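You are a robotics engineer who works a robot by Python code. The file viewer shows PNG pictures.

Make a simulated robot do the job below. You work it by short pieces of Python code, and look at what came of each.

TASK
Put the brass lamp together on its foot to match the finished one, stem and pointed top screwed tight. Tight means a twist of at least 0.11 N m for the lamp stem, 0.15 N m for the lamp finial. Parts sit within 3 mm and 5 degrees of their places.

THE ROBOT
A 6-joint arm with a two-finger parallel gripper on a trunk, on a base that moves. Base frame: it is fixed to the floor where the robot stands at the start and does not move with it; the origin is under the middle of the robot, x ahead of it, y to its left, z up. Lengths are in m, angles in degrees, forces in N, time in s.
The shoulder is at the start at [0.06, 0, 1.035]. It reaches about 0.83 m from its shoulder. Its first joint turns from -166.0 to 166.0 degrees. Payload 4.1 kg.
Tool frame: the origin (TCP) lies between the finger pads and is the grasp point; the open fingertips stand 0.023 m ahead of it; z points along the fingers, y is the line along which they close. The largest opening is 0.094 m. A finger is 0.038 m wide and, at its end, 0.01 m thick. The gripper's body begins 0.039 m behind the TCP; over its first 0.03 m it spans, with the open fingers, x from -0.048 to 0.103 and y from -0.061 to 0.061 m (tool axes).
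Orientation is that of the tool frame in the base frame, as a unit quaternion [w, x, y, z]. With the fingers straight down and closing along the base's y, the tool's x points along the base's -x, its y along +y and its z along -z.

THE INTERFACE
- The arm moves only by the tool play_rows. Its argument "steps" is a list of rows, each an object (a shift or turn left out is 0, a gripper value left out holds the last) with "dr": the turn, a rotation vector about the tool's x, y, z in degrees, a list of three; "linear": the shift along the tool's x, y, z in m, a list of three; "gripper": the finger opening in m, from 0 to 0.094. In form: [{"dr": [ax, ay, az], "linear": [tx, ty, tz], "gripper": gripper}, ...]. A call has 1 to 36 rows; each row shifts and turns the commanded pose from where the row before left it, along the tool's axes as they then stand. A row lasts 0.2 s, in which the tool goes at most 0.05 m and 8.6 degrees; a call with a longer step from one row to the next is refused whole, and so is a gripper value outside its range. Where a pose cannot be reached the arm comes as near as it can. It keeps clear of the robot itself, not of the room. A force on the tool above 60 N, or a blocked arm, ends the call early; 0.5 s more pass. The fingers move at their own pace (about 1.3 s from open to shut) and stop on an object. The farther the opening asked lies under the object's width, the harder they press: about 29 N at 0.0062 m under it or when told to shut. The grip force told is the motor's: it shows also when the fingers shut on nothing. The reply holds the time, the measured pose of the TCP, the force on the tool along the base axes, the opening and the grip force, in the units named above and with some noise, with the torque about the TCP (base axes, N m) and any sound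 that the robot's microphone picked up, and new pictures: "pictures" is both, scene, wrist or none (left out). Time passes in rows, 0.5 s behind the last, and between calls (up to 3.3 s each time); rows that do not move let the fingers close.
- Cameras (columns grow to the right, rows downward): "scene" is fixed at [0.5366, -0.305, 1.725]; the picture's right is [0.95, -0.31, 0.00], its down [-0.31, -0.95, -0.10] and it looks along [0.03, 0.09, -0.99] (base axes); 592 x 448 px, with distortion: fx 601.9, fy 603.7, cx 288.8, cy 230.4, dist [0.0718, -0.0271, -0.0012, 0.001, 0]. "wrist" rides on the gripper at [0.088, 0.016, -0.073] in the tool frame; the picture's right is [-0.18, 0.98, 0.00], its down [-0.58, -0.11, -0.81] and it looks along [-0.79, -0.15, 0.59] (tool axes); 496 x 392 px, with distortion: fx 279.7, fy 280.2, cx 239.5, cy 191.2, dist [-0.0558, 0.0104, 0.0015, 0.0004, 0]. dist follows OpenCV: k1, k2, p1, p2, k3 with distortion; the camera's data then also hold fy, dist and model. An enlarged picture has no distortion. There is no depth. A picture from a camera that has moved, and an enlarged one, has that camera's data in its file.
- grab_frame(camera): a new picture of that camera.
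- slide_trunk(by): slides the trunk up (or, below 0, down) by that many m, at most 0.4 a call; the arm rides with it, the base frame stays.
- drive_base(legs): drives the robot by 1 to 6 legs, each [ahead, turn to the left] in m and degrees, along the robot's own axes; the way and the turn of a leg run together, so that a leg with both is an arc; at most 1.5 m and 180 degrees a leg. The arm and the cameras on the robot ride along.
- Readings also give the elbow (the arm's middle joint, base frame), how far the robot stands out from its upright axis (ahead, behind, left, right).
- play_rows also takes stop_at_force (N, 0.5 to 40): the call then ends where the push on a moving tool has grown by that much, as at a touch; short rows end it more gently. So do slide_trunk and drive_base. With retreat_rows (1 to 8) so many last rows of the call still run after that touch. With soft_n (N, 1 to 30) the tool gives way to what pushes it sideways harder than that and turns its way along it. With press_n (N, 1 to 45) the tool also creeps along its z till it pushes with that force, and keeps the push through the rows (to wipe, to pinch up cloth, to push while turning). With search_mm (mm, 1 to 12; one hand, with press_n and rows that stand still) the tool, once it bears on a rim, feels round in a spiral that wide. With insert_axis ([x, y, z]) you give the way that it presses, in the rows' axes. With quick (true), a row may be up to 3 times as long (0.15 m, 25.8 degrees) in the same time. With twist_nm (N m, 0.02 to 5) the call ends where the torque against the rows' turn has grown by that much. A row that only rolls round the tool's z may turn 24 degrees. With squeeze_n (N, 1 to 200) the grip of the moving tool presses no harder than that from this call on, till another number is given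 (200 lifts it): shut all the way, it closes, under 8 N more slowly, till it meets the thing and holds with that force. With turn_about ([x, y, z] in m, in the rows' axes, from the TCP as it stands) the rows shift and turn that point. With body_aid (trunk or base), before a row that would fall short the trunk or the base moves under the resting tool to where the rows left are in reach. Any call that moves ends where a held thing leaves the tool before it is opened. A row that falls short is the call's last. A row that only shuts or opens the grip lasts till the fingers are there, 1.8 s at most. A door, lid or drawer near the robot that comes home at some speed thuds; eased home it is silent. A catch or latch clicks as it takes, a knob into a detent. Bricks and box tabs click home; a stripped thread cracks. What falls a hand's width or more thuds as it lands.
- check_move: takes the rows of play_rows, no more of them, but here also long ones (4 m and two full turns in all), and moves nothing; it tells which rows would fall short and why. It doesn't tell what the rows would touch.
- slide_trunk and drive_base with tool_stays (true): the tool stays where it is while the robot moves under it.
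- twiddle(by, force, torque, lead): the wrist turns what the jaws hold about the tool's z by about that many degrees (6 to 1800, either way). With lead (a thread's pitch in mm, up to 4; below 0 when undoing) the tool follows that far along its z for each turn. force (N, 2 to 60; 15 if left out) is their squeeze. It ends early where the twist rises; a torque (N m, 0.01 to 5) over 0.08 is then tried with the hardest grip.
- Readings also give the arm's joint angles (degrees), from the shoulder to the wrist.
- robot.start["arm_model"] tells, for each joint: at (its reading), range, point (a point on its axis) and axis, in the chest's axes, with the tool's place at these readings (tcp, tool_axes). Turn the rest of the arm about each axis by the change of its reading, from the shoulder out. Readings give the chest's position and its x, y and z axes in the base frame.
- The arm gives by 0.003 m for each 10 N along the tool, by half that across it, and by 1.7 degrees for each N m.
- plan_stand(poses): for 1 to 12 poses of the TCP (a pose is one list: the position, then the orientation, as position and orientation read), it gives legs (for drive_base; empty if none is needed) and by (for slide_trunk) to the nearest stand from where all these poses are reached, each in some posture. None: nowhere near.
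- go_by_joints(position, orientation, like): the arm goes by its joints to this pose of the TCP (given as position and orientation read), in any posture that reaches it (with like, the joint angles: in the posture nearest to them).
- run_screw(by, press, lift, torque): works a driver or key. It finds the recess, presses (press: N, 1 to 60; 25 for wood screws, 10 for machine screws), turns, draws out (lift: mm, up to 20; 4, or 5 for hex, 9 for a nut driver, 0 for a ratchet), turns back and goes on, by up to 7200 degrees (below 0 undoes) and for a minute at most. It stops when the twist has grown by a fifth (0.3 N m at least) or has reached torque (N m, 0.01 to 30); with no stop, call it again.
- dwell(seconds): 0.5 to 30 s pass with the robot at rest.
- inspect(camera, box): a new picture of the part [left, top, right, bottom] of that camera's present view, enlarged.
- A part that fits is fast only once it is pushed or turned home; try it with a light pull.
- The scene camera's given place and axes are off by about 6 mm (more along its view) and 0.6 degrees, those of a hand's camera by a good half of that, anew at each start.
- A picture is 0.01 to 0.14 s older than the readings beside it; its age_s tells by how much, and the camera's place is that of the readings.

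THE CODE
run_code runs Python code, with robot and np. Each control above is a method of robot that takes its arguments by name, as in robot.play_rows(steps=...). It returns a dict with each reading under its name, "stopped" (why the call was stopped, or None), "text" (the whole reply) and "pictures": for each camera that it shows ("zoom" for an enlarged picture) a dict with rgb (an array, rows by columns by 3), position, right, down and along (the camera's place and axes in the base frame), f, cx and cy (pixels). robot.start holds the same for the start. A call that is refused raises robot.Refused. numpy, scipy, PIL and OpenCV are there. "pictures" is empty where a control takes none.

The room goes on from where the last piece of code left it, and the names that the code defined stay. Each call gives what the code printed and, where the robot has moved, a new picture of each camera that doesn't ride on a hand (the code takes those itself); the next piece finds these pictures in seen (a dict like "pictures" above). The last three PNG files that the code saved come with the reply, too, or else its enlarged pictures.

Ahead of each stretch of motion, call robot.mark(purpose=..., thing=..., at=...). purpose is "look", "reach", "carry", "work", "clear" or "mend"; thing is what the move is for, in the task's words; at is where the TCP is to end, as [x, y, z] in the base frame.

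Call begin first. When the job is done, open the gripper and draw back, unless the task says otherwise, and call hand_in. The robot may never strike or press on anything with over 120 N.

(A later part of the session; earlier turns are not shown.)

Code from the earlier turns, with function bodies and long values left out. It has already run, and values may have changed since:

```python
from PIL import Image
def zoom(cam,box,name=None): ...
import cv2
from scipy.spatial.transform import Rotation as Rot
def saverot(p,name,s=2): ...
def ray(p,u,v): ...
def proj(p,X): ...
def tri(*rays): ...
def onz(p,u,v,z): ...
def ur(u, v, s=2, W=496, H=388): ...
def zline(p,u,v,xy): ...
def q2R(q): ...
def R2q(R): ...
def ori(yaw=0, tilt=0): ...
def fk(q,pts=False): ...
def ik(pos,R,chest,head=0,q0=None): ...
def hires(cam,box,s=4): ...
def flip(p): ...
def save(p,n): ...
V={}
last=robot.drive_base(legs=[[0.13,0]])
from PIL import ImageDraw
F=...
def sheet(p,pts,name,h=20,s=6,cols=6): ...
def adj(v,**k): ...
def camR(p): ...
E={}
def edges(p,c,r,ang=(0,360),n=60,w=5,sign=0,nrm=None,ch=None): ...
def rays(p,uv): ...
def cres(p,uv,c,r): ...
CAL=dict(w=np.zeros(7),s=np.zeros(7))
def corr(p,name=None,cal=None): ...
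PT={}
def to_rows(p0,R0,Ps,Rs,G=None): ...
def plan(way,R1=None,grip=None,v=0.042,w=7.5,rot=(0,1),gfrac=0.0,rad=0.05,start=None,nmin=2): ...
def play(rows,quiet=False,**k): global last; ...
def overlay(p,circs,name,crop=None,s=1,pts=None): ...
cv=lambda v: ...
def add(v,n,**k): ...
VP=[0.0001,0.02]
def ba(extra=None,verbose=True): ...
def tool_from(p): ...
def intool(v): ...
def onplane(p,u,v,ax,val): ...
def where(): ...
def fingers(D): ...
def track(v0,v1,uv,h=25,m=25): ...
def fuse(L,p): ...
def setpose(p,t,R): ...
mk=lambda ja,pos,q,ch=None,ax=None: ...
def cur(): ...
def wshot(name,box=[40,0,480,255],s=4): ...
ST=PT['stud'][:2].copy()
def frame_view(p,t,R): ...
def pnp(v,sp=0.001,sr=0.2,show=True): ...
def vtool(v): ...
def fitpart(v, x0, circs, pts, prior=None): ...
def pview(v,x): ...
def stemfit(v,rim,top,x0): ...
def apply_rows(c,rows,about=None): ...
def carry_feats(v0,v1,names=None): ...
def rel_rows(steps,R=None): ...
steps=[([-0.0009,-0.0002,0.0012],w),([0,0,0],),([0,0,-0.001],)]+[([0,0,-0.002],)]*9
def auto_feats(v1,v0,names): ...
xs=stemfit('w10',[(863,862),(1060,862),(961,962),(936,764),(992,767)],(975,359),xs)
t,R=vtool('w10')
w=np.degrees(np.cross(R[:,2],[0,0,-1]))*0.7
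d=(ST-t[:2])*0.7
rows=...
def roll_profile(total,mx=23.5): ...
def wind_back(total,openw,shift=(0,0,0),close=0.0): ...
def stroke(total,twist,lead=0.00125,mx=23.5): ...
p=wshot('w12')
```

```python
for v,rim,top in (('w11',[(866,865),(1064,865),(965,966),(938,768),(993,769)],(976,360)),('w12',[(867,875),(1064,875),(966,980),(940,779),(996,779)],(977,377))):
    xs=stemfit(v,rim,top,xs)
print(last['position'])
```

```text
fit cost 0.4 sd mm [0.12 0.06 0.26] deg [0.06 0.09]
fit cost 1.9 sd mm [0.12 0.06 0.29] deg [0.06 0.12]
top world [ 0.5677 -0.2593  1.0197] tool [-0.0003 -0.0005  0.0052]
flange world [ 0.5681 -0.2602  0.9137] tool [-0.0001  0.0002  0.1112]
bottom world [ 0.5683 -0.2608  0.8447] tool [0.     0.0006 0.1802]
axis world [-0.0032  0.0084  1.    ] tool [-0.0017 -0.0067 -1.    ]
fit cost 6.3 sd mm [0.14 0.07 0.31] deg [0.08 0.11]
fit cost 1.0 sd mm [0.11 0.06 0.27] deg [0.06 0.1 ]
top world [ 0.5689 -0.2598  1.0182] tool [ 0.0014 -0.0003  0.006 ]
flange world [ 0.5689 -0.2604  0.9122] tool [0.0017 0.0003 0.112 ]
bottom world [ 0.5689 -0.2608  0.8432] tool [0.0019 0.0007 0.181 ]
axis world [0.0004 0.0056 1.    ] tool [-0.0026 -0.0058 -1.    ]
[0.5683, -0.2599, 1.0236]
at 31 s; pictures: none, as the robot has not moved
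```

```python
for k in range(3):
    wind_back(322,0.015,(0,0,0.0007 if k==0 else 0))
    print({k:last[k] for k in ('clock','position','wrist_force','ft_torque','width','grasp_force','joint angles','stopped')})
    if not(last['width']<0.0073 and last['grasp_force']>20): break
    stroke(322,0.14)
    if last['stopped'] or abs(last['ft_torque'][2])>0.1: break
where()
p=wshot('w13');save(p,'a.png')
```

```text
{'clock': 36.0, 'position': [0.568, -0.2581, 1.0234], 'wrist_force': [0.3, 0.7, 0.5], 'ft_torque': [0.02, -0.02, -0.01], 'width': 0.007, 'grasp_force': 29.1, 'joint angles': [34.4, 19.8, 0.0, 96.2, 0.0, 64.0, -162.5], 'stopped': None}
clock: 39.4
position: [0.5693, -0.2604, 1.023]
orientation: [0.0, 0.993, -0.122, -0.001]
wrist_force: [-0.4, -0.1, -0.4]
ft_torque: [0.0, 0.01, 0.0]
width: 0.007
grasp_force: 29.6
joint angles: [34.4, 19.9, 0.0, 96.2, 0.0, 64.0, 159.5]
joints allow a turn about the tool's z of: [10.0, -330.0]
chest position: [0.1298, 0.0001, 1.0357]
{'clock': 43.9, 'position': [0.5694, -0.2603, 1.0226], 'wrist_force': [0.6, -0.6, 0.1], 'ft_torque': [-0.01, -0.03, 0.02], 'width': 0.007, 'grasp_force': 29.0, 'joint angles': [34.5, 19.9, 0.0, 96.3, 0.1, 63.9, -162.3], 'stopped': None}
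clock: 47.3
position: [0.5677, -0.2592, 1.0219]
orientation: [0.0, 0.993, -0.122, -0.001]
wrist_force: [1.2, 2.3, 0.2]
ft_torque: [-0.04, 0.01, 0.03]
width: 0.007
grasp_force: 29.3
joint angles: [34.5, 20.1, 0.0, 96.3, 0.1, 63.8, 159.3]
joints allow a turn about the tool's z of: [10.0, -330.0]
chest position: [0.1299, 0.0004, 1.0357]
{'clock': 52.0, 'position': [0.568, -0.2589, 1.0219], 'wrist_force': [0.0, 0.5, -0.2], 'ft_torque': [0.03, -0.01, 0.04], 'width': 0.007, 'grasp_force': 29.0, 'joint angles': [34.4, 20.0, 0.0, 96.4, 0.0, 63.7, -162.7], 'stopped': None}
clock: 55.4
position: [0.5684, -0.2593, 1.0201]
orientation: [0.0, 0.993, -0.121, 0.0]
wrist_force: [-0.1, -1.4, 0.8]
ft_torque: [0.0, 0.02, 0.12]
width: 0.0071
grasp_force: 29.1
joint angles: [34.4, 20.1, 0.0, 96.4, 0.0, 63.5, 159.4]
joints allow a turn about the tool's z of: [10.0, -330.0]
chest position: [0.1299, 0.0001, 1.0357]
TCP [ 0.568  -0.2597  1.0211] z-axis [ 0.0001 -0.0001 -1.    ] yaw 166.1
at 55 s; pictures: scene, a.png
```

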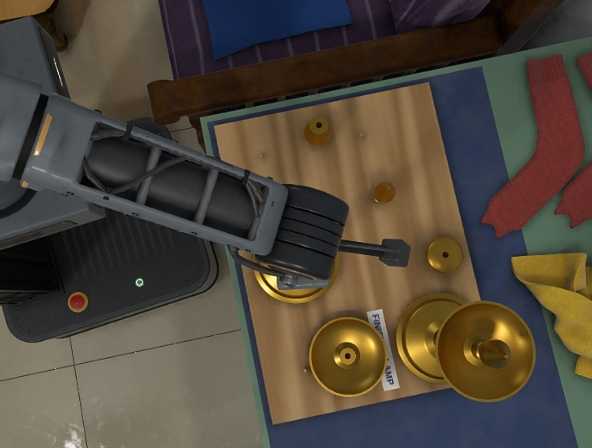

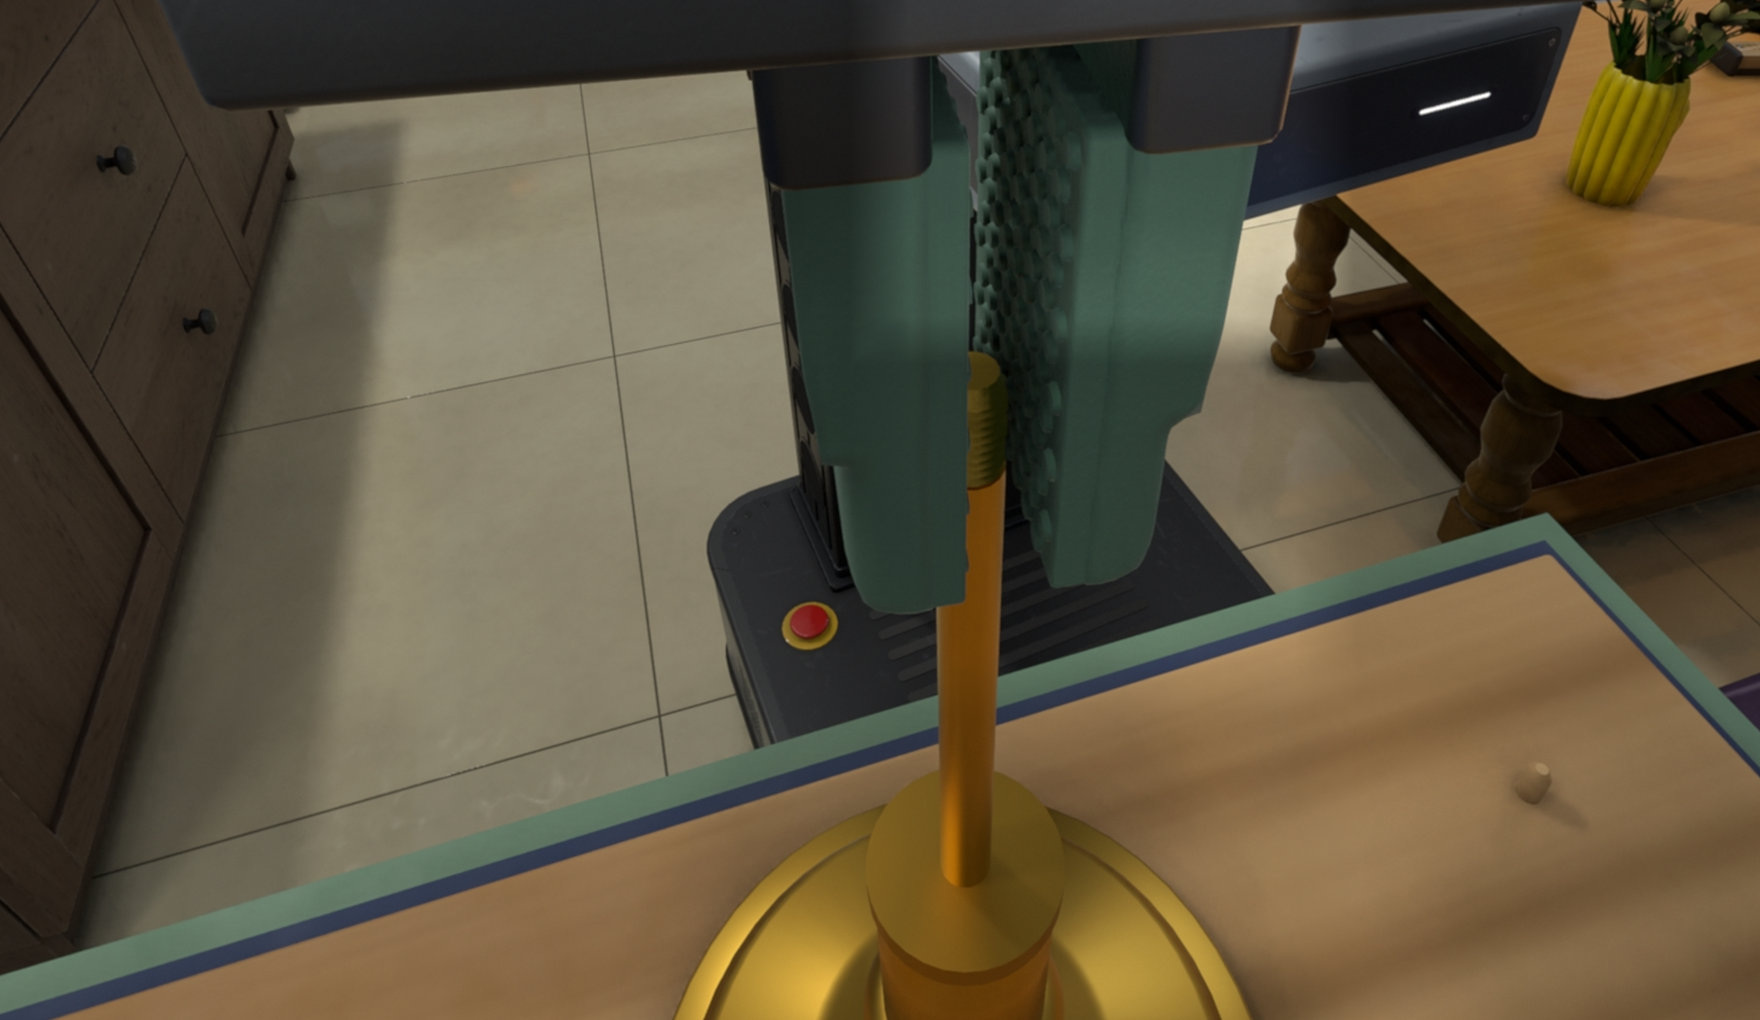

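```python
xs=stemfit('w13',[(866,870),(1064,870),(965,971),(938,773),(993,774)],(976,369),xs)
play([dict(dr=[0,0,3.0])]*3+[{},{}],twist_nm=0.09)
```

```text
fit cost 1.4 sd mm [0.12 0.07 0.27] deg [0.06 0.09]
fit cost 2.8 sd mm [0.12 0.06 0.29] deg [0.07 0.11]
top world [ 0.5683 -0.2593  1.0151] tool [ 0.0002 -0.0005  0.006 ]
flange world [ 0.5683 -0.2599  0.9091] tool [0.0003 0.0001 0.112 ]
bottom world [ 0.5683 -0.2603  0.8401] tool [0.0004 0.0005 0.181 ]
axis world [-0.0004  0.0059  1.    ] tool [-0.0016 -0.0055 -1.    ]
clock: 56.5
position: [0.5679, -0.2592, 1.02]
orientation: [0.001, 0.98, -0.197, 0.002]
wrist_force: [2.1, -0.8, 1.7]
mean force: [2.3, -1.38, 0.78]
ft_torque: [0.02, -0.03, 0.02]
width: 0.007
grasp_force: 28.6
joint angles: [34.5, 19.9, 0.0, 96.7, 0.0, 63.2, 168.1]
joints allow a turn about the tool's z of: [0.0, -340.0]
chest position: [0.1301, 0.0001, 1.0357]
at 57 s; pictures: scene
```

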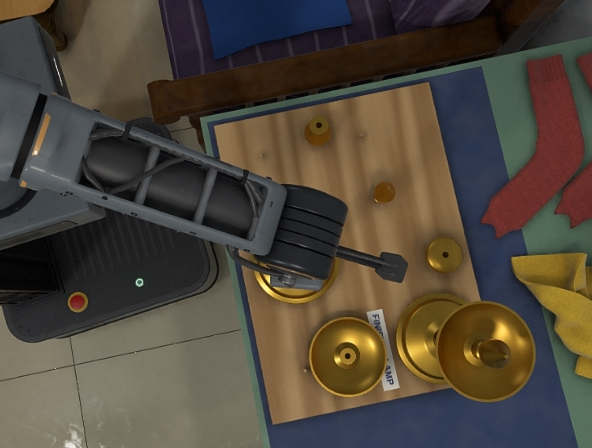

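```python
wind_back(328,0.015,(0,0,0.0003))
print({k:last[k] for k in ('clock','position','wrist_force','ft_torque','width','grasp_force','joint angles','stopped')})
if last['width']<0.0073 and last['grasp_force']>20:
    play([dict(dr=[0,0,6.0],linear=[0,0,0.00002])]*14,twist_nm=0.16);where()
```

```text
{'clock': 61.5, 'position': [0.5687, -0.2604, 1.02], 'wrist_force': [0.1, -1.0, 0.4], 'ft_torque': [-0.01, 0.02, 0.02], 'width': 0.0071, 'grasp_force': 29.0, 'joint angles': [34.4, 20.1, 0.0, 96.5, -0.1, 63.4, -159.6], 'stopped': None}
clock: 65.5
position: [0.5685, -0.2604, 1.0202]
orientation: [0.001, -0.349, 0.937, -0.001]
wrist_force: [1.8, -0.9, 0.6]
ft_torque: [0.0, 0.01, 0.08]
width: 0.0071
grasp_force: 28.9
joint angles: [34.5, 19.9, 0.0, 96.8, 0.1, 63.1, -75.4]
joints allow a turn about the tool's z of: [240.0, -90.0]
chest position: [0.1301, 0.0, 1.0357]
TCP [ 0.5677 -0.2599  1.0205] z-axis [ 0.003  -0.0004 -1.    ] yaw 40.8
at 65 s; pictures: scene
```

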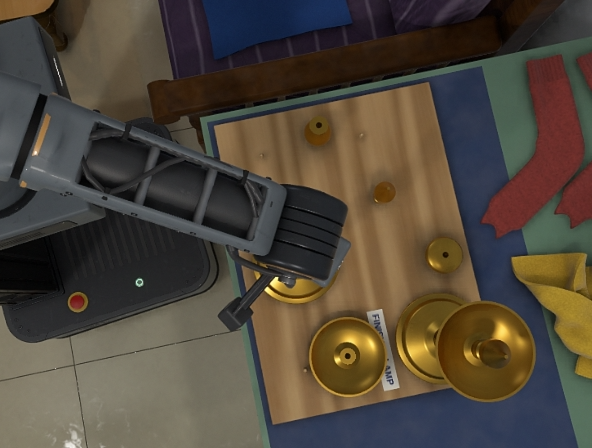

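```python
p=wshot('w14');save(p,'a.png')
V['s14']=hires('scene',[195,70,545,435],4)
a=Image.fromarray(V['s0']['rgb']).crop((220,760,600,950));b=Image.fromarray(V['s14']['rgb']).crop((220,760,600,950))
d=Image.fromarray(np.clip(128+4*(np.array(b).astype(int)-np.array(a)),0,255).astype(np.uint8))
o=Image.new('RGB',(380,570));[o.paste(x,(0,190*i)) for i,x in enumerate((a,b,d))];o.resize((1140,1710),Image.LANCZOS).save('b.png')
def facets(p,c,r,ang,w=4,Ns=range(12,80),sign=0):
    e=np.concatenate([edges(p,c,r,ang=a_,n=int(abs(a_[1]-a_[0])*2),w=w,sign=sign) for a_ in ang])
    d=rays(p,e);X=p['position']+d*((c[2]-p['position'][2])/d[:,2])[:,None]
    th=np.arctan2(X[:,1]-c[1],X[:,0]-c[0]);rr=np.hypot(X[:,0]-c[0],X[:,1]-c[1])
    A=np.stack([th*0+1,np.cos(th),np.sin(th),np.cos(2*th),np.sin(2*th)],1);ok=np.ones(len(th),bool)
    for _ in range(4):
        res=rr-A@np.linalg.lstsq(A[ok],rr[ok],rcond=None)[0];ok=abs(res)<3*1.5*np.median(abs(res))
    Z=np.array([np.mean(res[ok]*np.exp(1j*N*th[ok]))*2 for N in Ns]);o=np.argsort(-abs(Z))[:3]
    return [(list(Ns)[i],round(abs(Z[i])*1e3,3),round(np.degrees(np.angle(Z[i]))/list(Ns)[i],2)) for i in o],ok.sum(),rr.mean()
for v in ('s0','s5','s14'): print(v,facets(cv(v),np.r_[ST,0.8035],0.0592,[(215,290)],Ns=[24,32,36,40,48,56,64],sign=1))
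```

```text
s0 ([(48, np.float64(0.046), np.float64(0.91)), (56, np.float64(0.011), np.float64(2.16)), (24, np.float64(0.007), np.float64(5.51))], np.int64(150), np.float64(0.059951058692677604))
s5 ([(48, np.float64(0.042), np.float64(0.98)), (56, np.float64(0.014), np.float64(2.37)), (40, np.float64(0.012), np.float64(-1.21))], np.int64(150), np.float64(0.05997261018252965))
s14 ([(48, np.float64(0.055), np.float64(0.81)), (40, np.float64(0.015), np.float64(0.27)), (36, np.float64(0.011), np.float64(-3.12))], np.int64(150), np.float64(0.0599643959526932))
at 65 s; pictures: a.png, b.png
```

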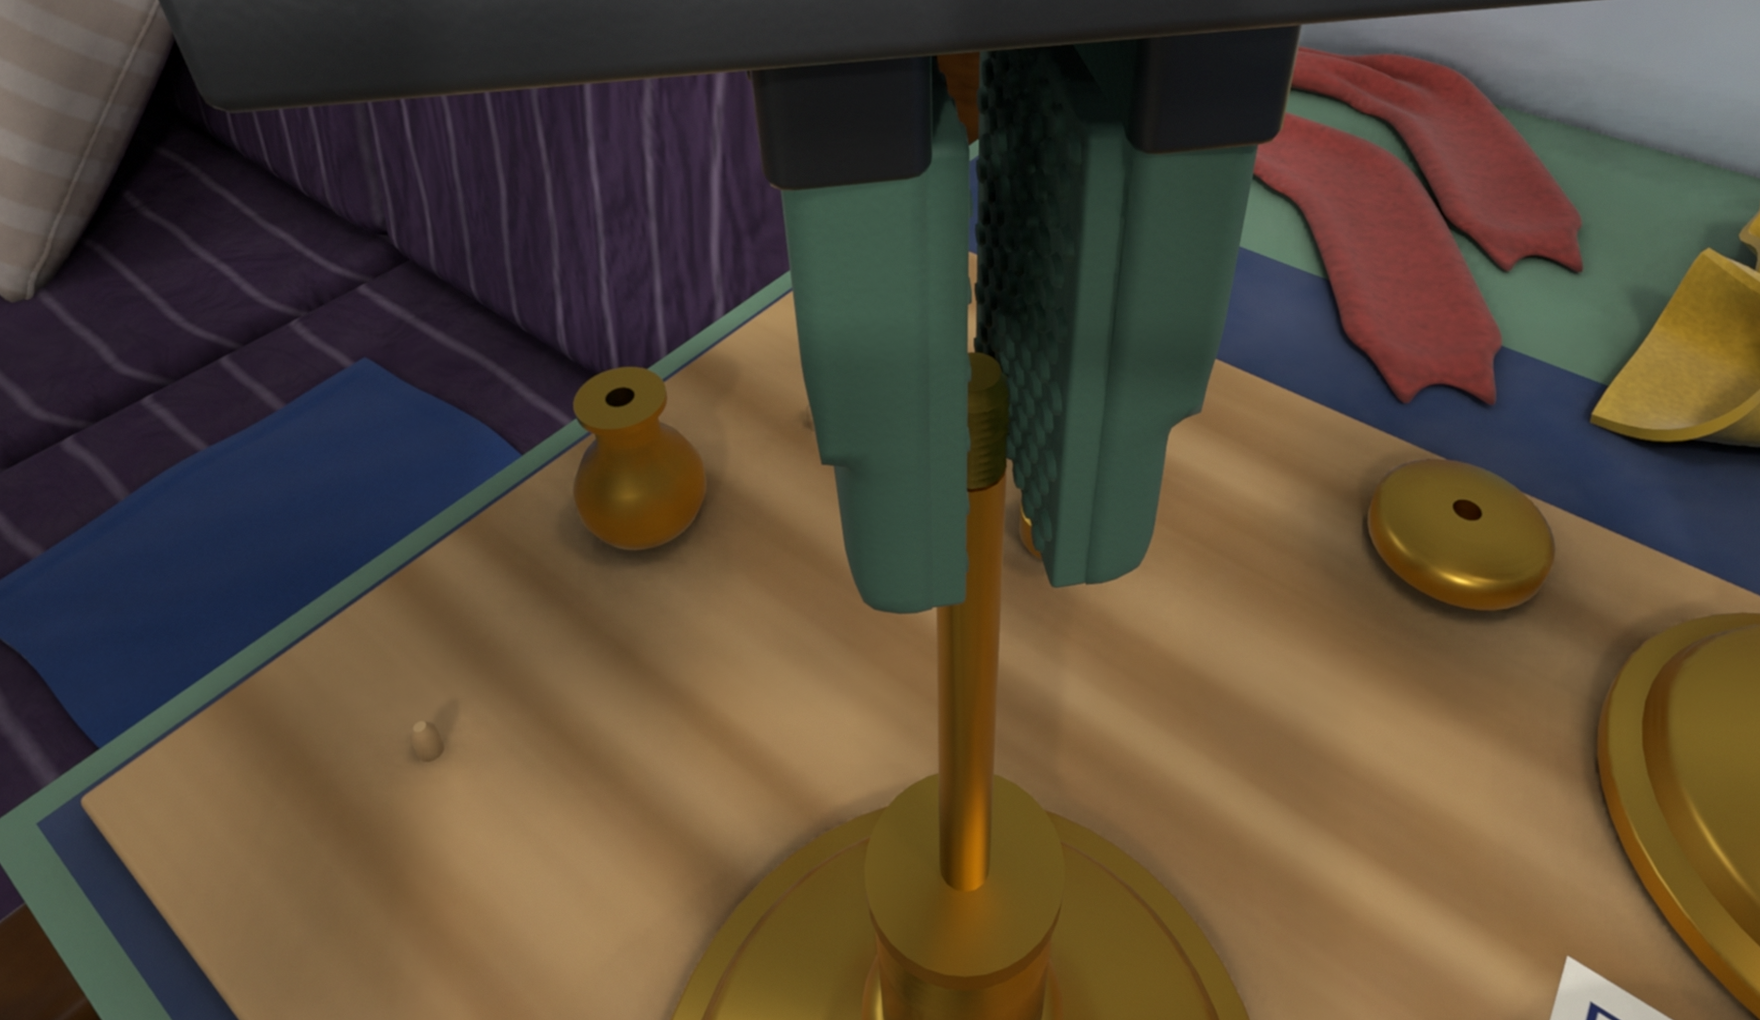

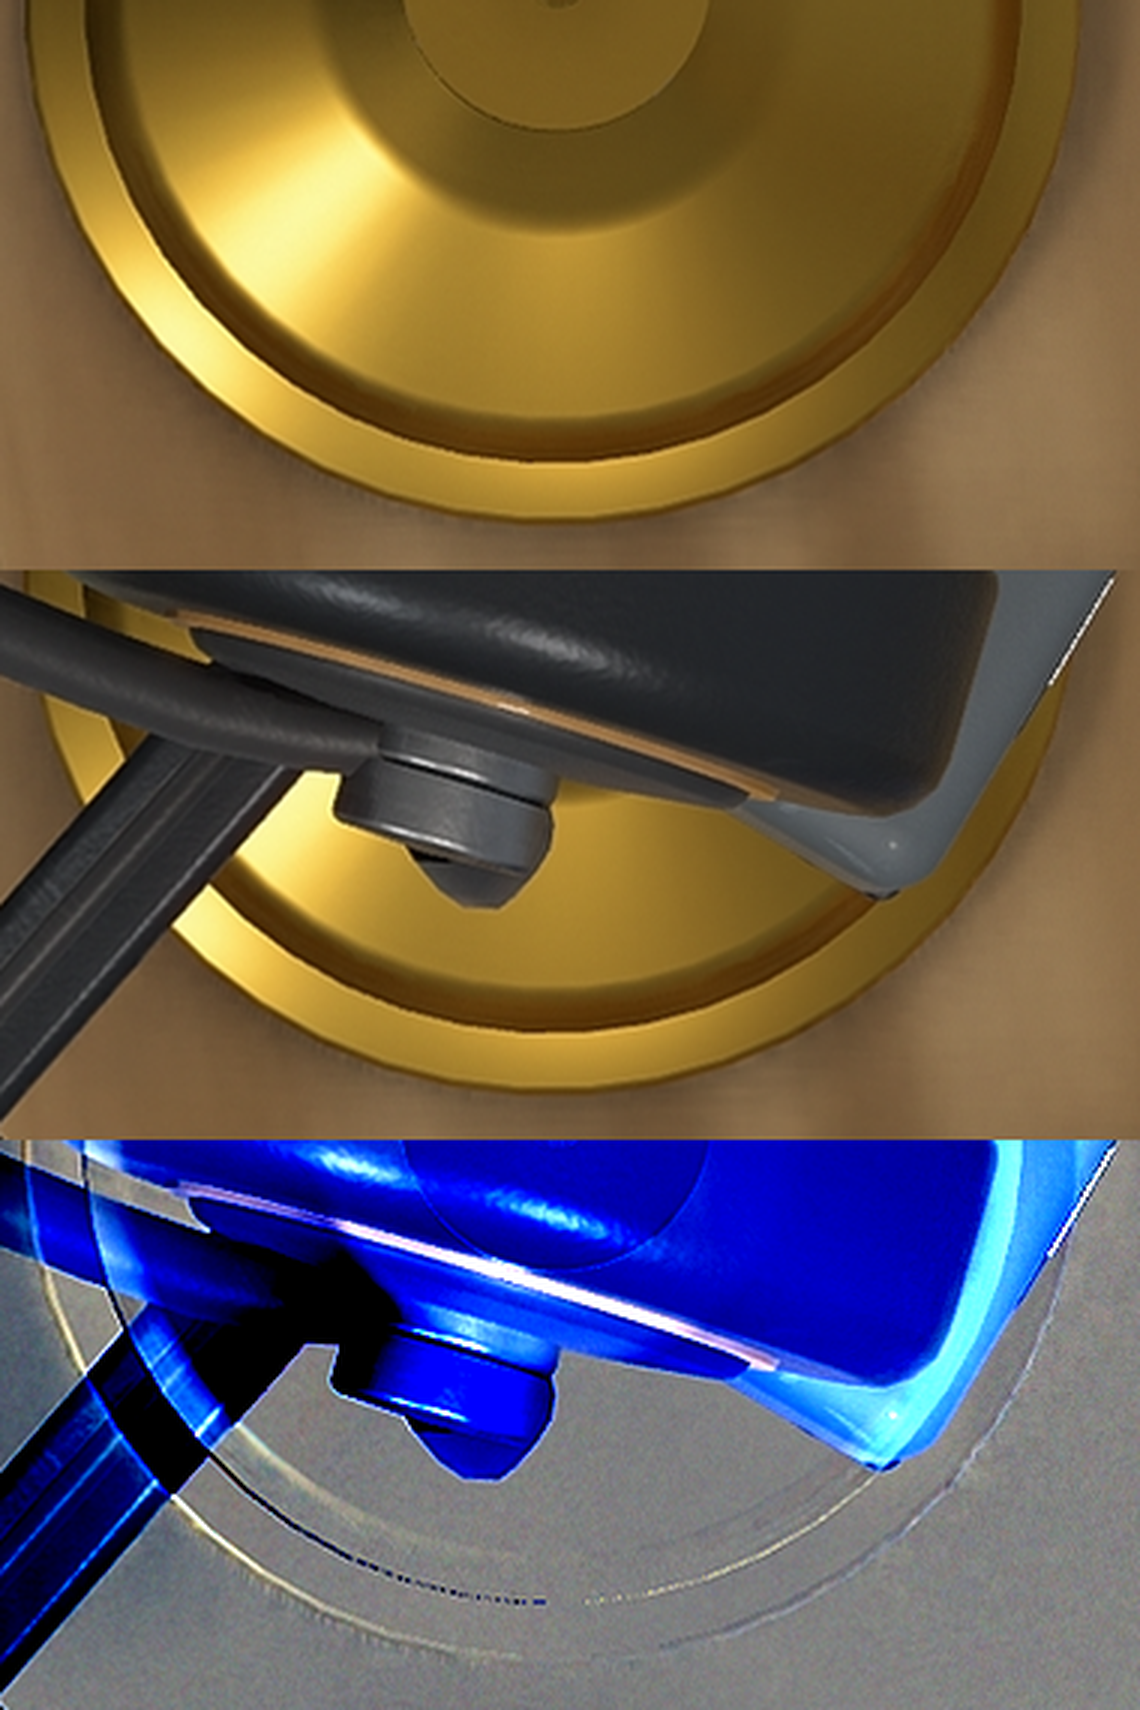

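```python
F['w14']=dict(vasehole=(619.7,396.7),dischole=(1466.7,510),peg1=(419.5,725),lab2=(1567.5,955.5),cNL=(80.5,799.5))
pnp('w14')
XS={}
for v,rim,top in (('w10',[(863,862),(1060,862),(961,962),(936,764),(992,767)],(975,359)),('w11',[(866,865),(1064,865),(965,966),(938,768),(993,769)],(976,360)),('w12',[(867,875),(1064,875),(966,980),(940,779),(996,779)],(977,377)),('w13',[(866,870),(1064,870),(965,971),(938,773),(993,774)],(976,369)),('w14',[(866,873),(1064,873),(965,976),(938,776),(993,777)],(976,371))):
    XS[v]=x=stemfit(v,rim,top,xs)
    R=vtool(v)[1]
    print(v,'yaw',np.degrees(np.arctan2(-R[0,1],R[1,1])),facets(pview(v,x),np.zeros(3),0.016,[(0,360)],w=3))
```

```text
pnp w14 [ 0.5   0.29 -0.3 ] [ 0.09 -0.13  0.13] cost 3.3
fit cost 1.4 sd mm [0.13 0.04 0.27] deg [0.05 0.11]
fit cost 1.0 sd mm [0.13 0.04 0.28] deg [0.04 0.12]
top world [ 0.5684 -0.2601  1.0198] tool [-0.0005 -0.0005  0.0052]
flange world [ 0.568  -0.2595  0.9138] tool [-0.0006  0.0005  0.1112]
bottom world [ 0.5678 -0.2591  0.8448] tool [-0.0006  0.0011  0.1802]
axis world [ 0.0037 -0.0057  1.    ] tool [ 0.001  -0.0093 -1.    ]
w10 yaw 9.965200167937898 ([(32, np.float64(0.027), np.float64(4.83)), (13, np.float64(0.014), np.float64(-13.24)), (38, np.float64(0.008), np.float64(-0.43))], np.int64(644), np.float64(0.01600414237079396))
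fit cost 0.4 sd mm [0.12 0.06 0.26] deg [0.06 0.09]
fit cost 1.9 sd mm [0.12 0.06 0.29] deg [0.06 0.12]
top world [ 0.5677 -0.2593  1.0197] tool [-0.0003 -0.0005  0.0052]
flange world [ 0.5681 -0.2602  0.9137] tool [-0.0001  0.0002  0.1112]
bottom world [ 0.5683 -0.2608  0.8447] tool [0.     0.0006 0.1802]
axis world [-0.0032  0.0084  1.    ] tool [-0.0017 -0.0067 -1.    ]
w11 yaw 169.90787208595282 ([(32, np.float64(0.031), np.float64(-2.93)), (15, np.float64(0.012), np.float64(-9.98)), (64, np.float64(0.009), np.float64(2.63))], np.int64(630), np.float64(0.015995291695907462))
fit cost 6.3 sd mm [0.14 0.07 0.31] deg [0.08 0.11]
fit cost 1.0 sd mm [0.11 0.06 0.27] deg [0.06 0.1 ]
top world [ 0.5689 -0.2598  1.0182] tool [ 0.0014 -0.0003  0.006 ]
flange world [ 0.5689 -0.2604  0.9122] tool [0.0017 0.0003 0.112 ]
bottom world [ 0.5689 -0.2608  0.8432] tool [0.0019 0.0007 0.181 ]
axis world [0.0004 0.0056 1.    ] tool [-0.0026 -0.0058 -1.    ]
w12 yaw 165.81294164595005 ([(32, np.float64(0.031), np.float64(0.95)), (39, np.float64(0.009), np.float64(-4.12)), (46, np.float64(0.009), np.float64(0.86))], np.int64(548), np.float64(0.016012708540494417))
fit cost 1.4 sd mm [0.12 0.07 0.27] deg [0.06 0.09]
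fit cost 2.8 sd mm [0.12 0.06 0.29] deg [0.07 0.11]
top world [ 0.5683 -0.2593  1.0151] tool [ 0.0002 -0.0005  0.006 ]
flange world [ 0.5683 -0.2599  0.9091] tool [0.0003 0.0001 0.112 ]
bottom world [ 0.5683 -0.2603  0.8401] tool [0.0004 0.0005 0.181 ]
axis world [-0.0004  0.0059  1.    ] tool [-0.0016 -0.0055 -1.    ]
w13 yaw 166.0953819156087 ([(32, np.float64(0.03), np.float64(-3.12)), (25, np.float64(0.008), np.float64(3.09)), (35, np.float64(0.006), np.float64(-4.45))], np.int64(550), np.float64(0.0160123553150634))
fit cost 0.2 sd mm [0.12 0.07 0.25] deg [0.06 0.09]
fit cost 1.3 sd mm [0.11 0.07 0.28] deg [0.07 0.1 ]
top world [ 0.568  -0.2603  1.0144] tool [ 0.0007 -0.0004  0.0059]
flange world [ 0.5679 -0.2598  0.9084] tool [0.0009 0.0004 0.1118]
bottom world [ 0.5678 -0.2595  0.8394] tool [0.0011 0.0009 0.1808]
axis world [ 0.0014 -0.0047  1.    ] tool [-0.0027 -0.007  -1.    ]
w14 yaw 40.93033030476475 ([(32, np.float64(0.024), np.float64(-3.07)), (64, np.float64(0.008), np.float64(2.17)), (31, np.float64(0.007), np.float64(1.58))], np.int64(604), np.float64(0.016010880155061604))
at 65 s; pictures: none, as the robot has not moved
```

```python
def gboxes(w):
    return dict(fL=([-0.019,w/2,-0.039],[0.019,w/2+0.015,0.022]),fR=([-0.019,-w/2-0.015,-0.039],[0.019,-w/2,0.022]),
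      rail=([-0.021,-0.055,-0.062],[0.021,0.055,-0.039]),hous=([-0.027,-0.052,-0.09],[0.027,0.052,-0.058]),
      box=([-0.058,-0.018,-0.10],[-0.025,0.018,-0.055]),cam=([0.078,0.001,-0.096],[0.111,0.035,-0.061]),brk=([0.02,-0.003,-0.10],[0.09,0.024,-0.075]),
      wr=([-0.036,-0.036,-0.14],[0.036,0.036,-0.09]))
def drawboxes(p,t,R,B,crop,s,name):
    im=Image.fromarray(np.clip(p['rgb']*1.6,0,255).astype(np.uint8)).crop(crop);im=im.resize((int(im.width*s),int(im.height*s)),Image.LANCZOS);d=ImageDraw.Draw(im)
    cols=['cyan','cyan','yellow','magenta','red','lime','orange','white']
    for (k,(a,b)),c in zip(B.items(),cols):
        C=np.array([[(a,b)[i][0],(a,b)[j][1],(a,b)[l][2]] for i in (0,1) for j in (0,1) for l in (0,1)]);u=(proj(p,C@R.T+t)-crop[:2])*s
        for i in range(8):
            for j in (1,2,4):
                if not i&j: d.line([*u[i],*u[i|j]],fill=c)
    im.save(name)
B=gboxes(0.096);B.pop('wr')
drawboxes(cv('s2'),*vtool('w2'),B,(0,0,840,660),1.6,'a.png')
B=gboxes(0.008);B.pop('wr')
drawboxes(cv('s14'),*vtool('w14'),B,(40,450,680,1080),2,'b.png')
ch=np.array([0.13,0,1.0357])
for yw in (135,120,100,80):
    print(yw,ik([ST[0],ST[1],0.881],ori(yw,68),ch,0.08,[20,30,0,110,-60,50,-120]))
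```

```text
135 (array([  28.8,   34.3,    0. ,  135.9, -162.3,   58.7,   -3.2]), 0.0)
120 (array([  21.7,   35.6,    0. ,  132.1, -137.6,   58.6,   -8.9]), 0.0)
100 (array([  15.8,   38.8,    0. ,  123.1, -107.6,   61.3,  -18.6]), 0.0)
80 (array([ 13.6,  43.7,   0. , 111.1, -83.4,  68.7, -27.2]), 0.0)
at 65 s; pictures: a.png, b.png
```

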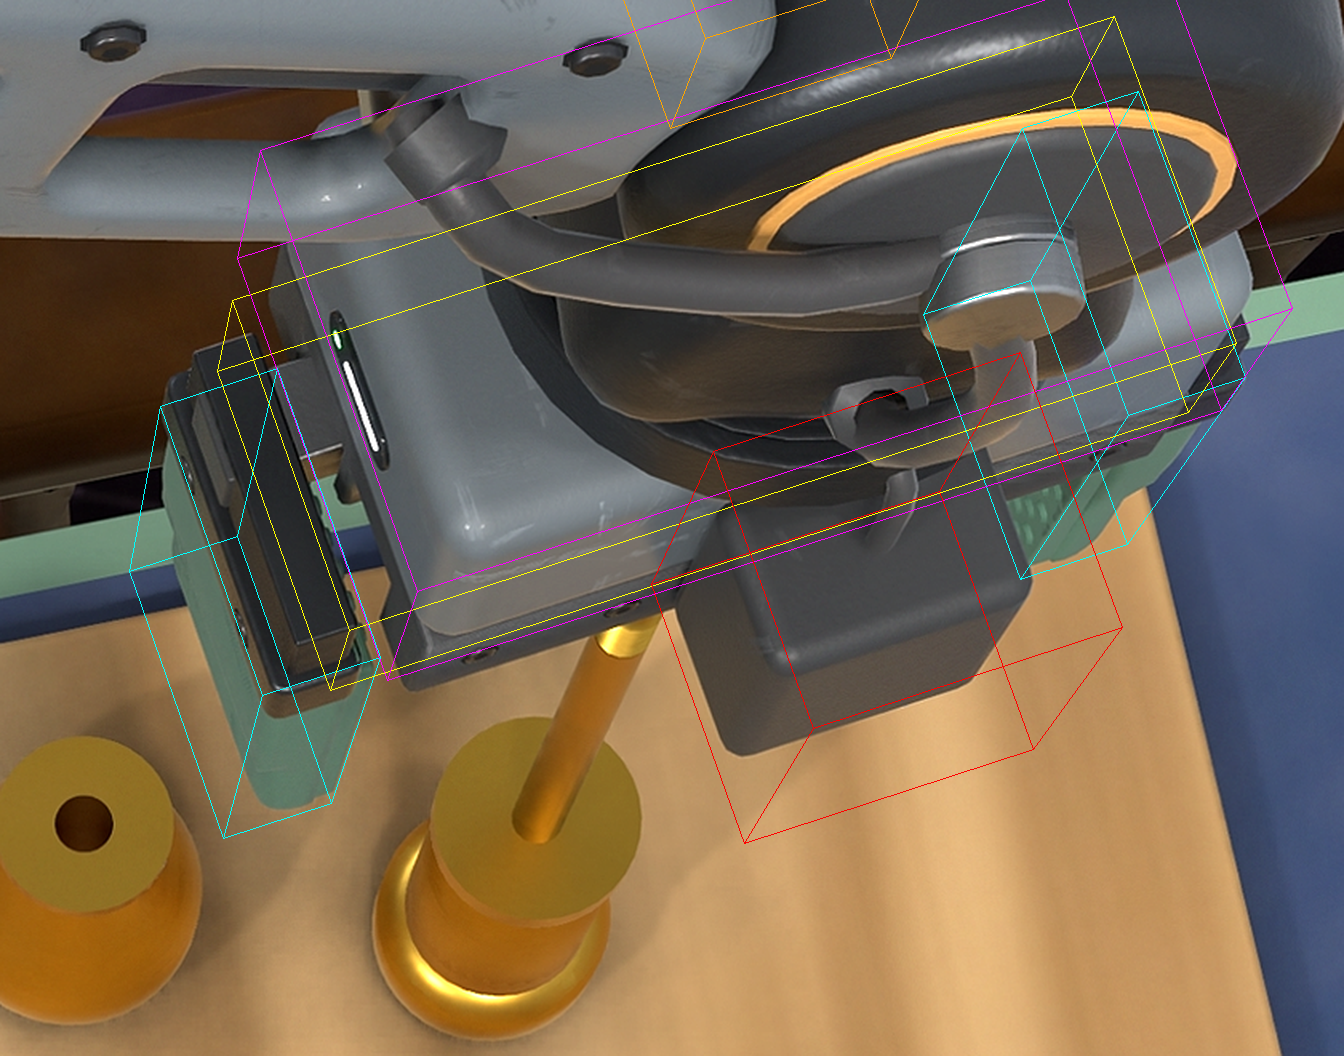

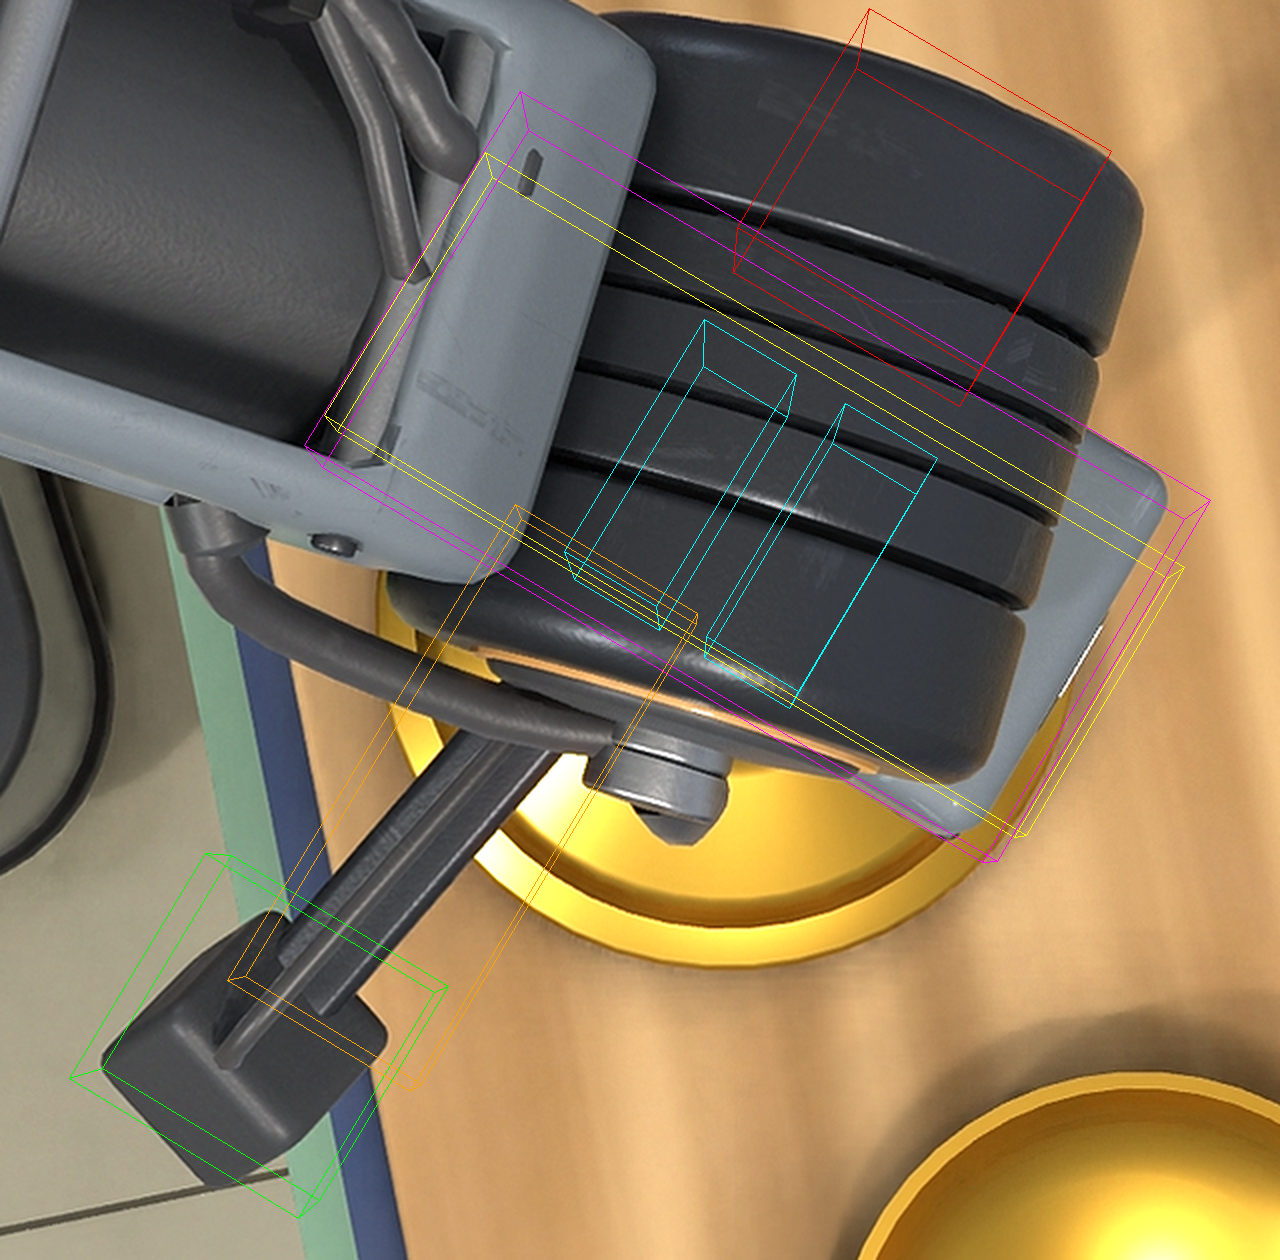

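```python
Fx={v:F.pop(v) for v in ('w5','w7','w9','w10')};Ex={v:E.pop(v) for v in ('w9',)}
def fingers(D):
    p=corr(V['w3'],None,D['c']);q=frame_view(p,V['w3']['tcp'],q2R(V['w3']['q']))
    P_=np.array([onplane(q,*uv,0,0.019) for uv in ((888,612),(1127,575),(859,147),(1187,122),(731,477),(1281,402))])
    return np.array([P_[:,1].mean()/0.0003,(q['position'][0]-0.086)/0.0007,(P_[:2,2].mean()-0.0226)/0.0006])
VP[:]=[0.0004,0.06]
ba(fingers)
```

```text
cost 63.58653956570551
w [-3.22  2.07  4.63] [0.184 0.078 0.369] [-0.0005] sd [0.41 0.33 0.77]
s [ 2.83 -3.7   0.13] [ 0.413 -0.205 -0.084] [0.0001] sd [1.45 1.38 1.75]
w0 [-0.05 -0.3   0.19] [-0.013  0.018 -0.033] [] sd [0.33 0.33 0.3 ]
w1 [-0.23  0.13  0.18] [ 0.025  0.032 -0.002] [] sd [0.27 0.28 0.25]
w14 [0.07 0.2  0.  ] [-0.005 -0.04   0.065] [] sd [0.29 0.31 0.23]
w2 [-0.22  0.21  0.19] [-0.01   0.011  0.025] [] sd [0.23 0.23 0.23]
w3 [0.03 0.11 0.07] [-0.004  0.02  -0.023] [] sd [0.23 0.23 0.22]
w4 [ 0.08 -0.52 -0.23] [ 0.013 -0.02  -0.022] [] sd [0.24 0.24 0.25]
w8 [ 0.32  0.18 -0.4 ] [ 0.023 -0.009 -0.023] [] sd [0.27 0.27 0.2 ]
bowlhole [ 0.5963 -0.4214  0.806 ] [0.4 0.4 0.8]
cFR [ 0.8048 -0.5237  0.7892] [0.7 0.7 0.8]
cNL [ 0.5104 -0.0174  0.789 ] [0.5 0.6 0.8]
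cNR [ 0.4576 -0.4838  0.789 ] [0.6 0.6 0.8]
dischole [ 0.7852 -0.3239  0.8099] [0.3 0.3 0.7]
fintip [ 0.725  -0.2074  0.864 ] [0.3 0.3 0.7]
lab1 [ 0.6462 -0.3695  0.7901] [0.3 0.3 0.8]
lab2 [ 0.6701 -0.3722  0.7904] [0.3 0.3 0.8]
lab3 [ 0.6566 -0.4917  0.7904] [0.4 0.5 0.8]
peg1 [ 0.5674 -0.0886  0.8022] [0.4 0.4 0.8]
peg2 [ 0.5296 -0.4217  0.802 ] [0.4 0.4 0.8]
rodtop [ 0.7263 -0.1068  0.964 ] [0.3 0.4 0.7]
stud [ 0.5681 -0.26    0.8499] [0.3 0.3 0.7]
vasehole [ 0.6614 -0.0828  0.8461] [0.3 0.3 0.7]
boss [ 0.5964 -0.4214  0.8058  0.012 ] [0.4 0.3 0.8 0. ]
bowlrim [ 0.5964 -0.4214  0.8116  0.058 ] [0.4 0.3 0.8 0.1]
flange [ 0.7264 -0.1067  0.8581  0.016 ] [0.3 0.3 0.7 0. ]
foottop [ 0.5681 -0.26    0.8359  0.019 ] [0.3 0.2 0.7 0. ]
vasetop [ 0.6614 -0.0829  0.8461  0.014 ] [0.3 0.3 0.7 0. ]
at 65 s; pictures: none, as the robot has not moved
```

```python
ST=PT['stud'][:2].copy();ZB=0.7892;ZF=0.905;ZT=1.011
PROF=dict(
 foot=[(0,.068),(.008,.068),(.010,.060),(.021,.057),(.031,.032),(.041,.019),(.0467,.019)],
 stem=[(0,.017),(.005,.019),(.013,.019),(.017,.015),(.047,.015),(.056,.0115),(.065,.016),(.069,.016)],
 rod=[(0,.004),(.106,.004)],
 disc=[(0,.014),(.003,.024),(.007,.028),(.013,.028),(.017,.024),(.0205,.014)],
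 vase=[(0,.012),(.006,.0175),(.014,.0205),(.022,.0205),(.032,.016),(.042,.011),(.050,.011),(.054,.014),(.057,.014)],
 bowl=[(0,.02),(.004,.035),(.012,.05),(.0224,.058)],
 finial=[(0,.0125),(.012,.0125),(.017,.0075),(.024,.0075),(.034,.0155),(.046,.0155),(.064,.005),(.075,.002)])
def pc(name,xy,z0): return [[xy[0],xy[1],z0+z,r] for z,r in PROF[name]]
FL=np.array([0.7395,-0.4415])
def ov(v,circs,size=460):
    p=cv(v);th=np.linspace(0,6.28,20);U=np.concatenate([proj(p,np.array(c[:3])+c[3]*np.stack([np.cos(th),np.sin(th),0*th],1)) for c in circs])
    c=(U.min(0)+U.max(0))/2;h=int((U.max(0)-U.min(0)).max()/2*1.2);cr=(int(c[0])-h,int(c[1])-h,int(c[0])+h,int(c[1])+h)
    return overlay(p,circs,None,crop=cr,s=size/(2*h))
def montage(ims,name,cols=3):
    w,h=ims[0].size;o=Image.new('RGB',(w*cols,h*((len(ims)+cols-1)//cols)));[o.paste(x,(w*(i%cols),h*(i//cols))) for i,x in enumerate(ims)];o.save(name)
montage([ov(v,pc('disc',PT['dischole'],ZB)) for v in ('w1','w4','s0')]+[ov(v,pc('vase',PT['vasehole'],ZB)) for v in ('w8','w14','s0')]+[ov(v,pc('finial',PT['fintip'],ZB)) for v in ('w0','w8','s0')],'a.png')
def lamp(xy): return pc('foot',xy,ZB)+pc('stem',xy,0.836)+pc('disc',xy,ZF)+pc('vase',xy,ZF+0.0205)+pc('bowl',xy,ZF+0.077)+pc('finial',xy,ZF+0.093)
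montage([ov(v,lamp(FL),900) for v in ('w1','w8')],'b.png',2)
montage([ov('s0',lamp(FL),700),ov('w2',pc('bowl',PT['bowlhole'],ZB),700)],'c.png',2)
```

```text
at 65 s; pictures: a.png, b.png, c.png
```

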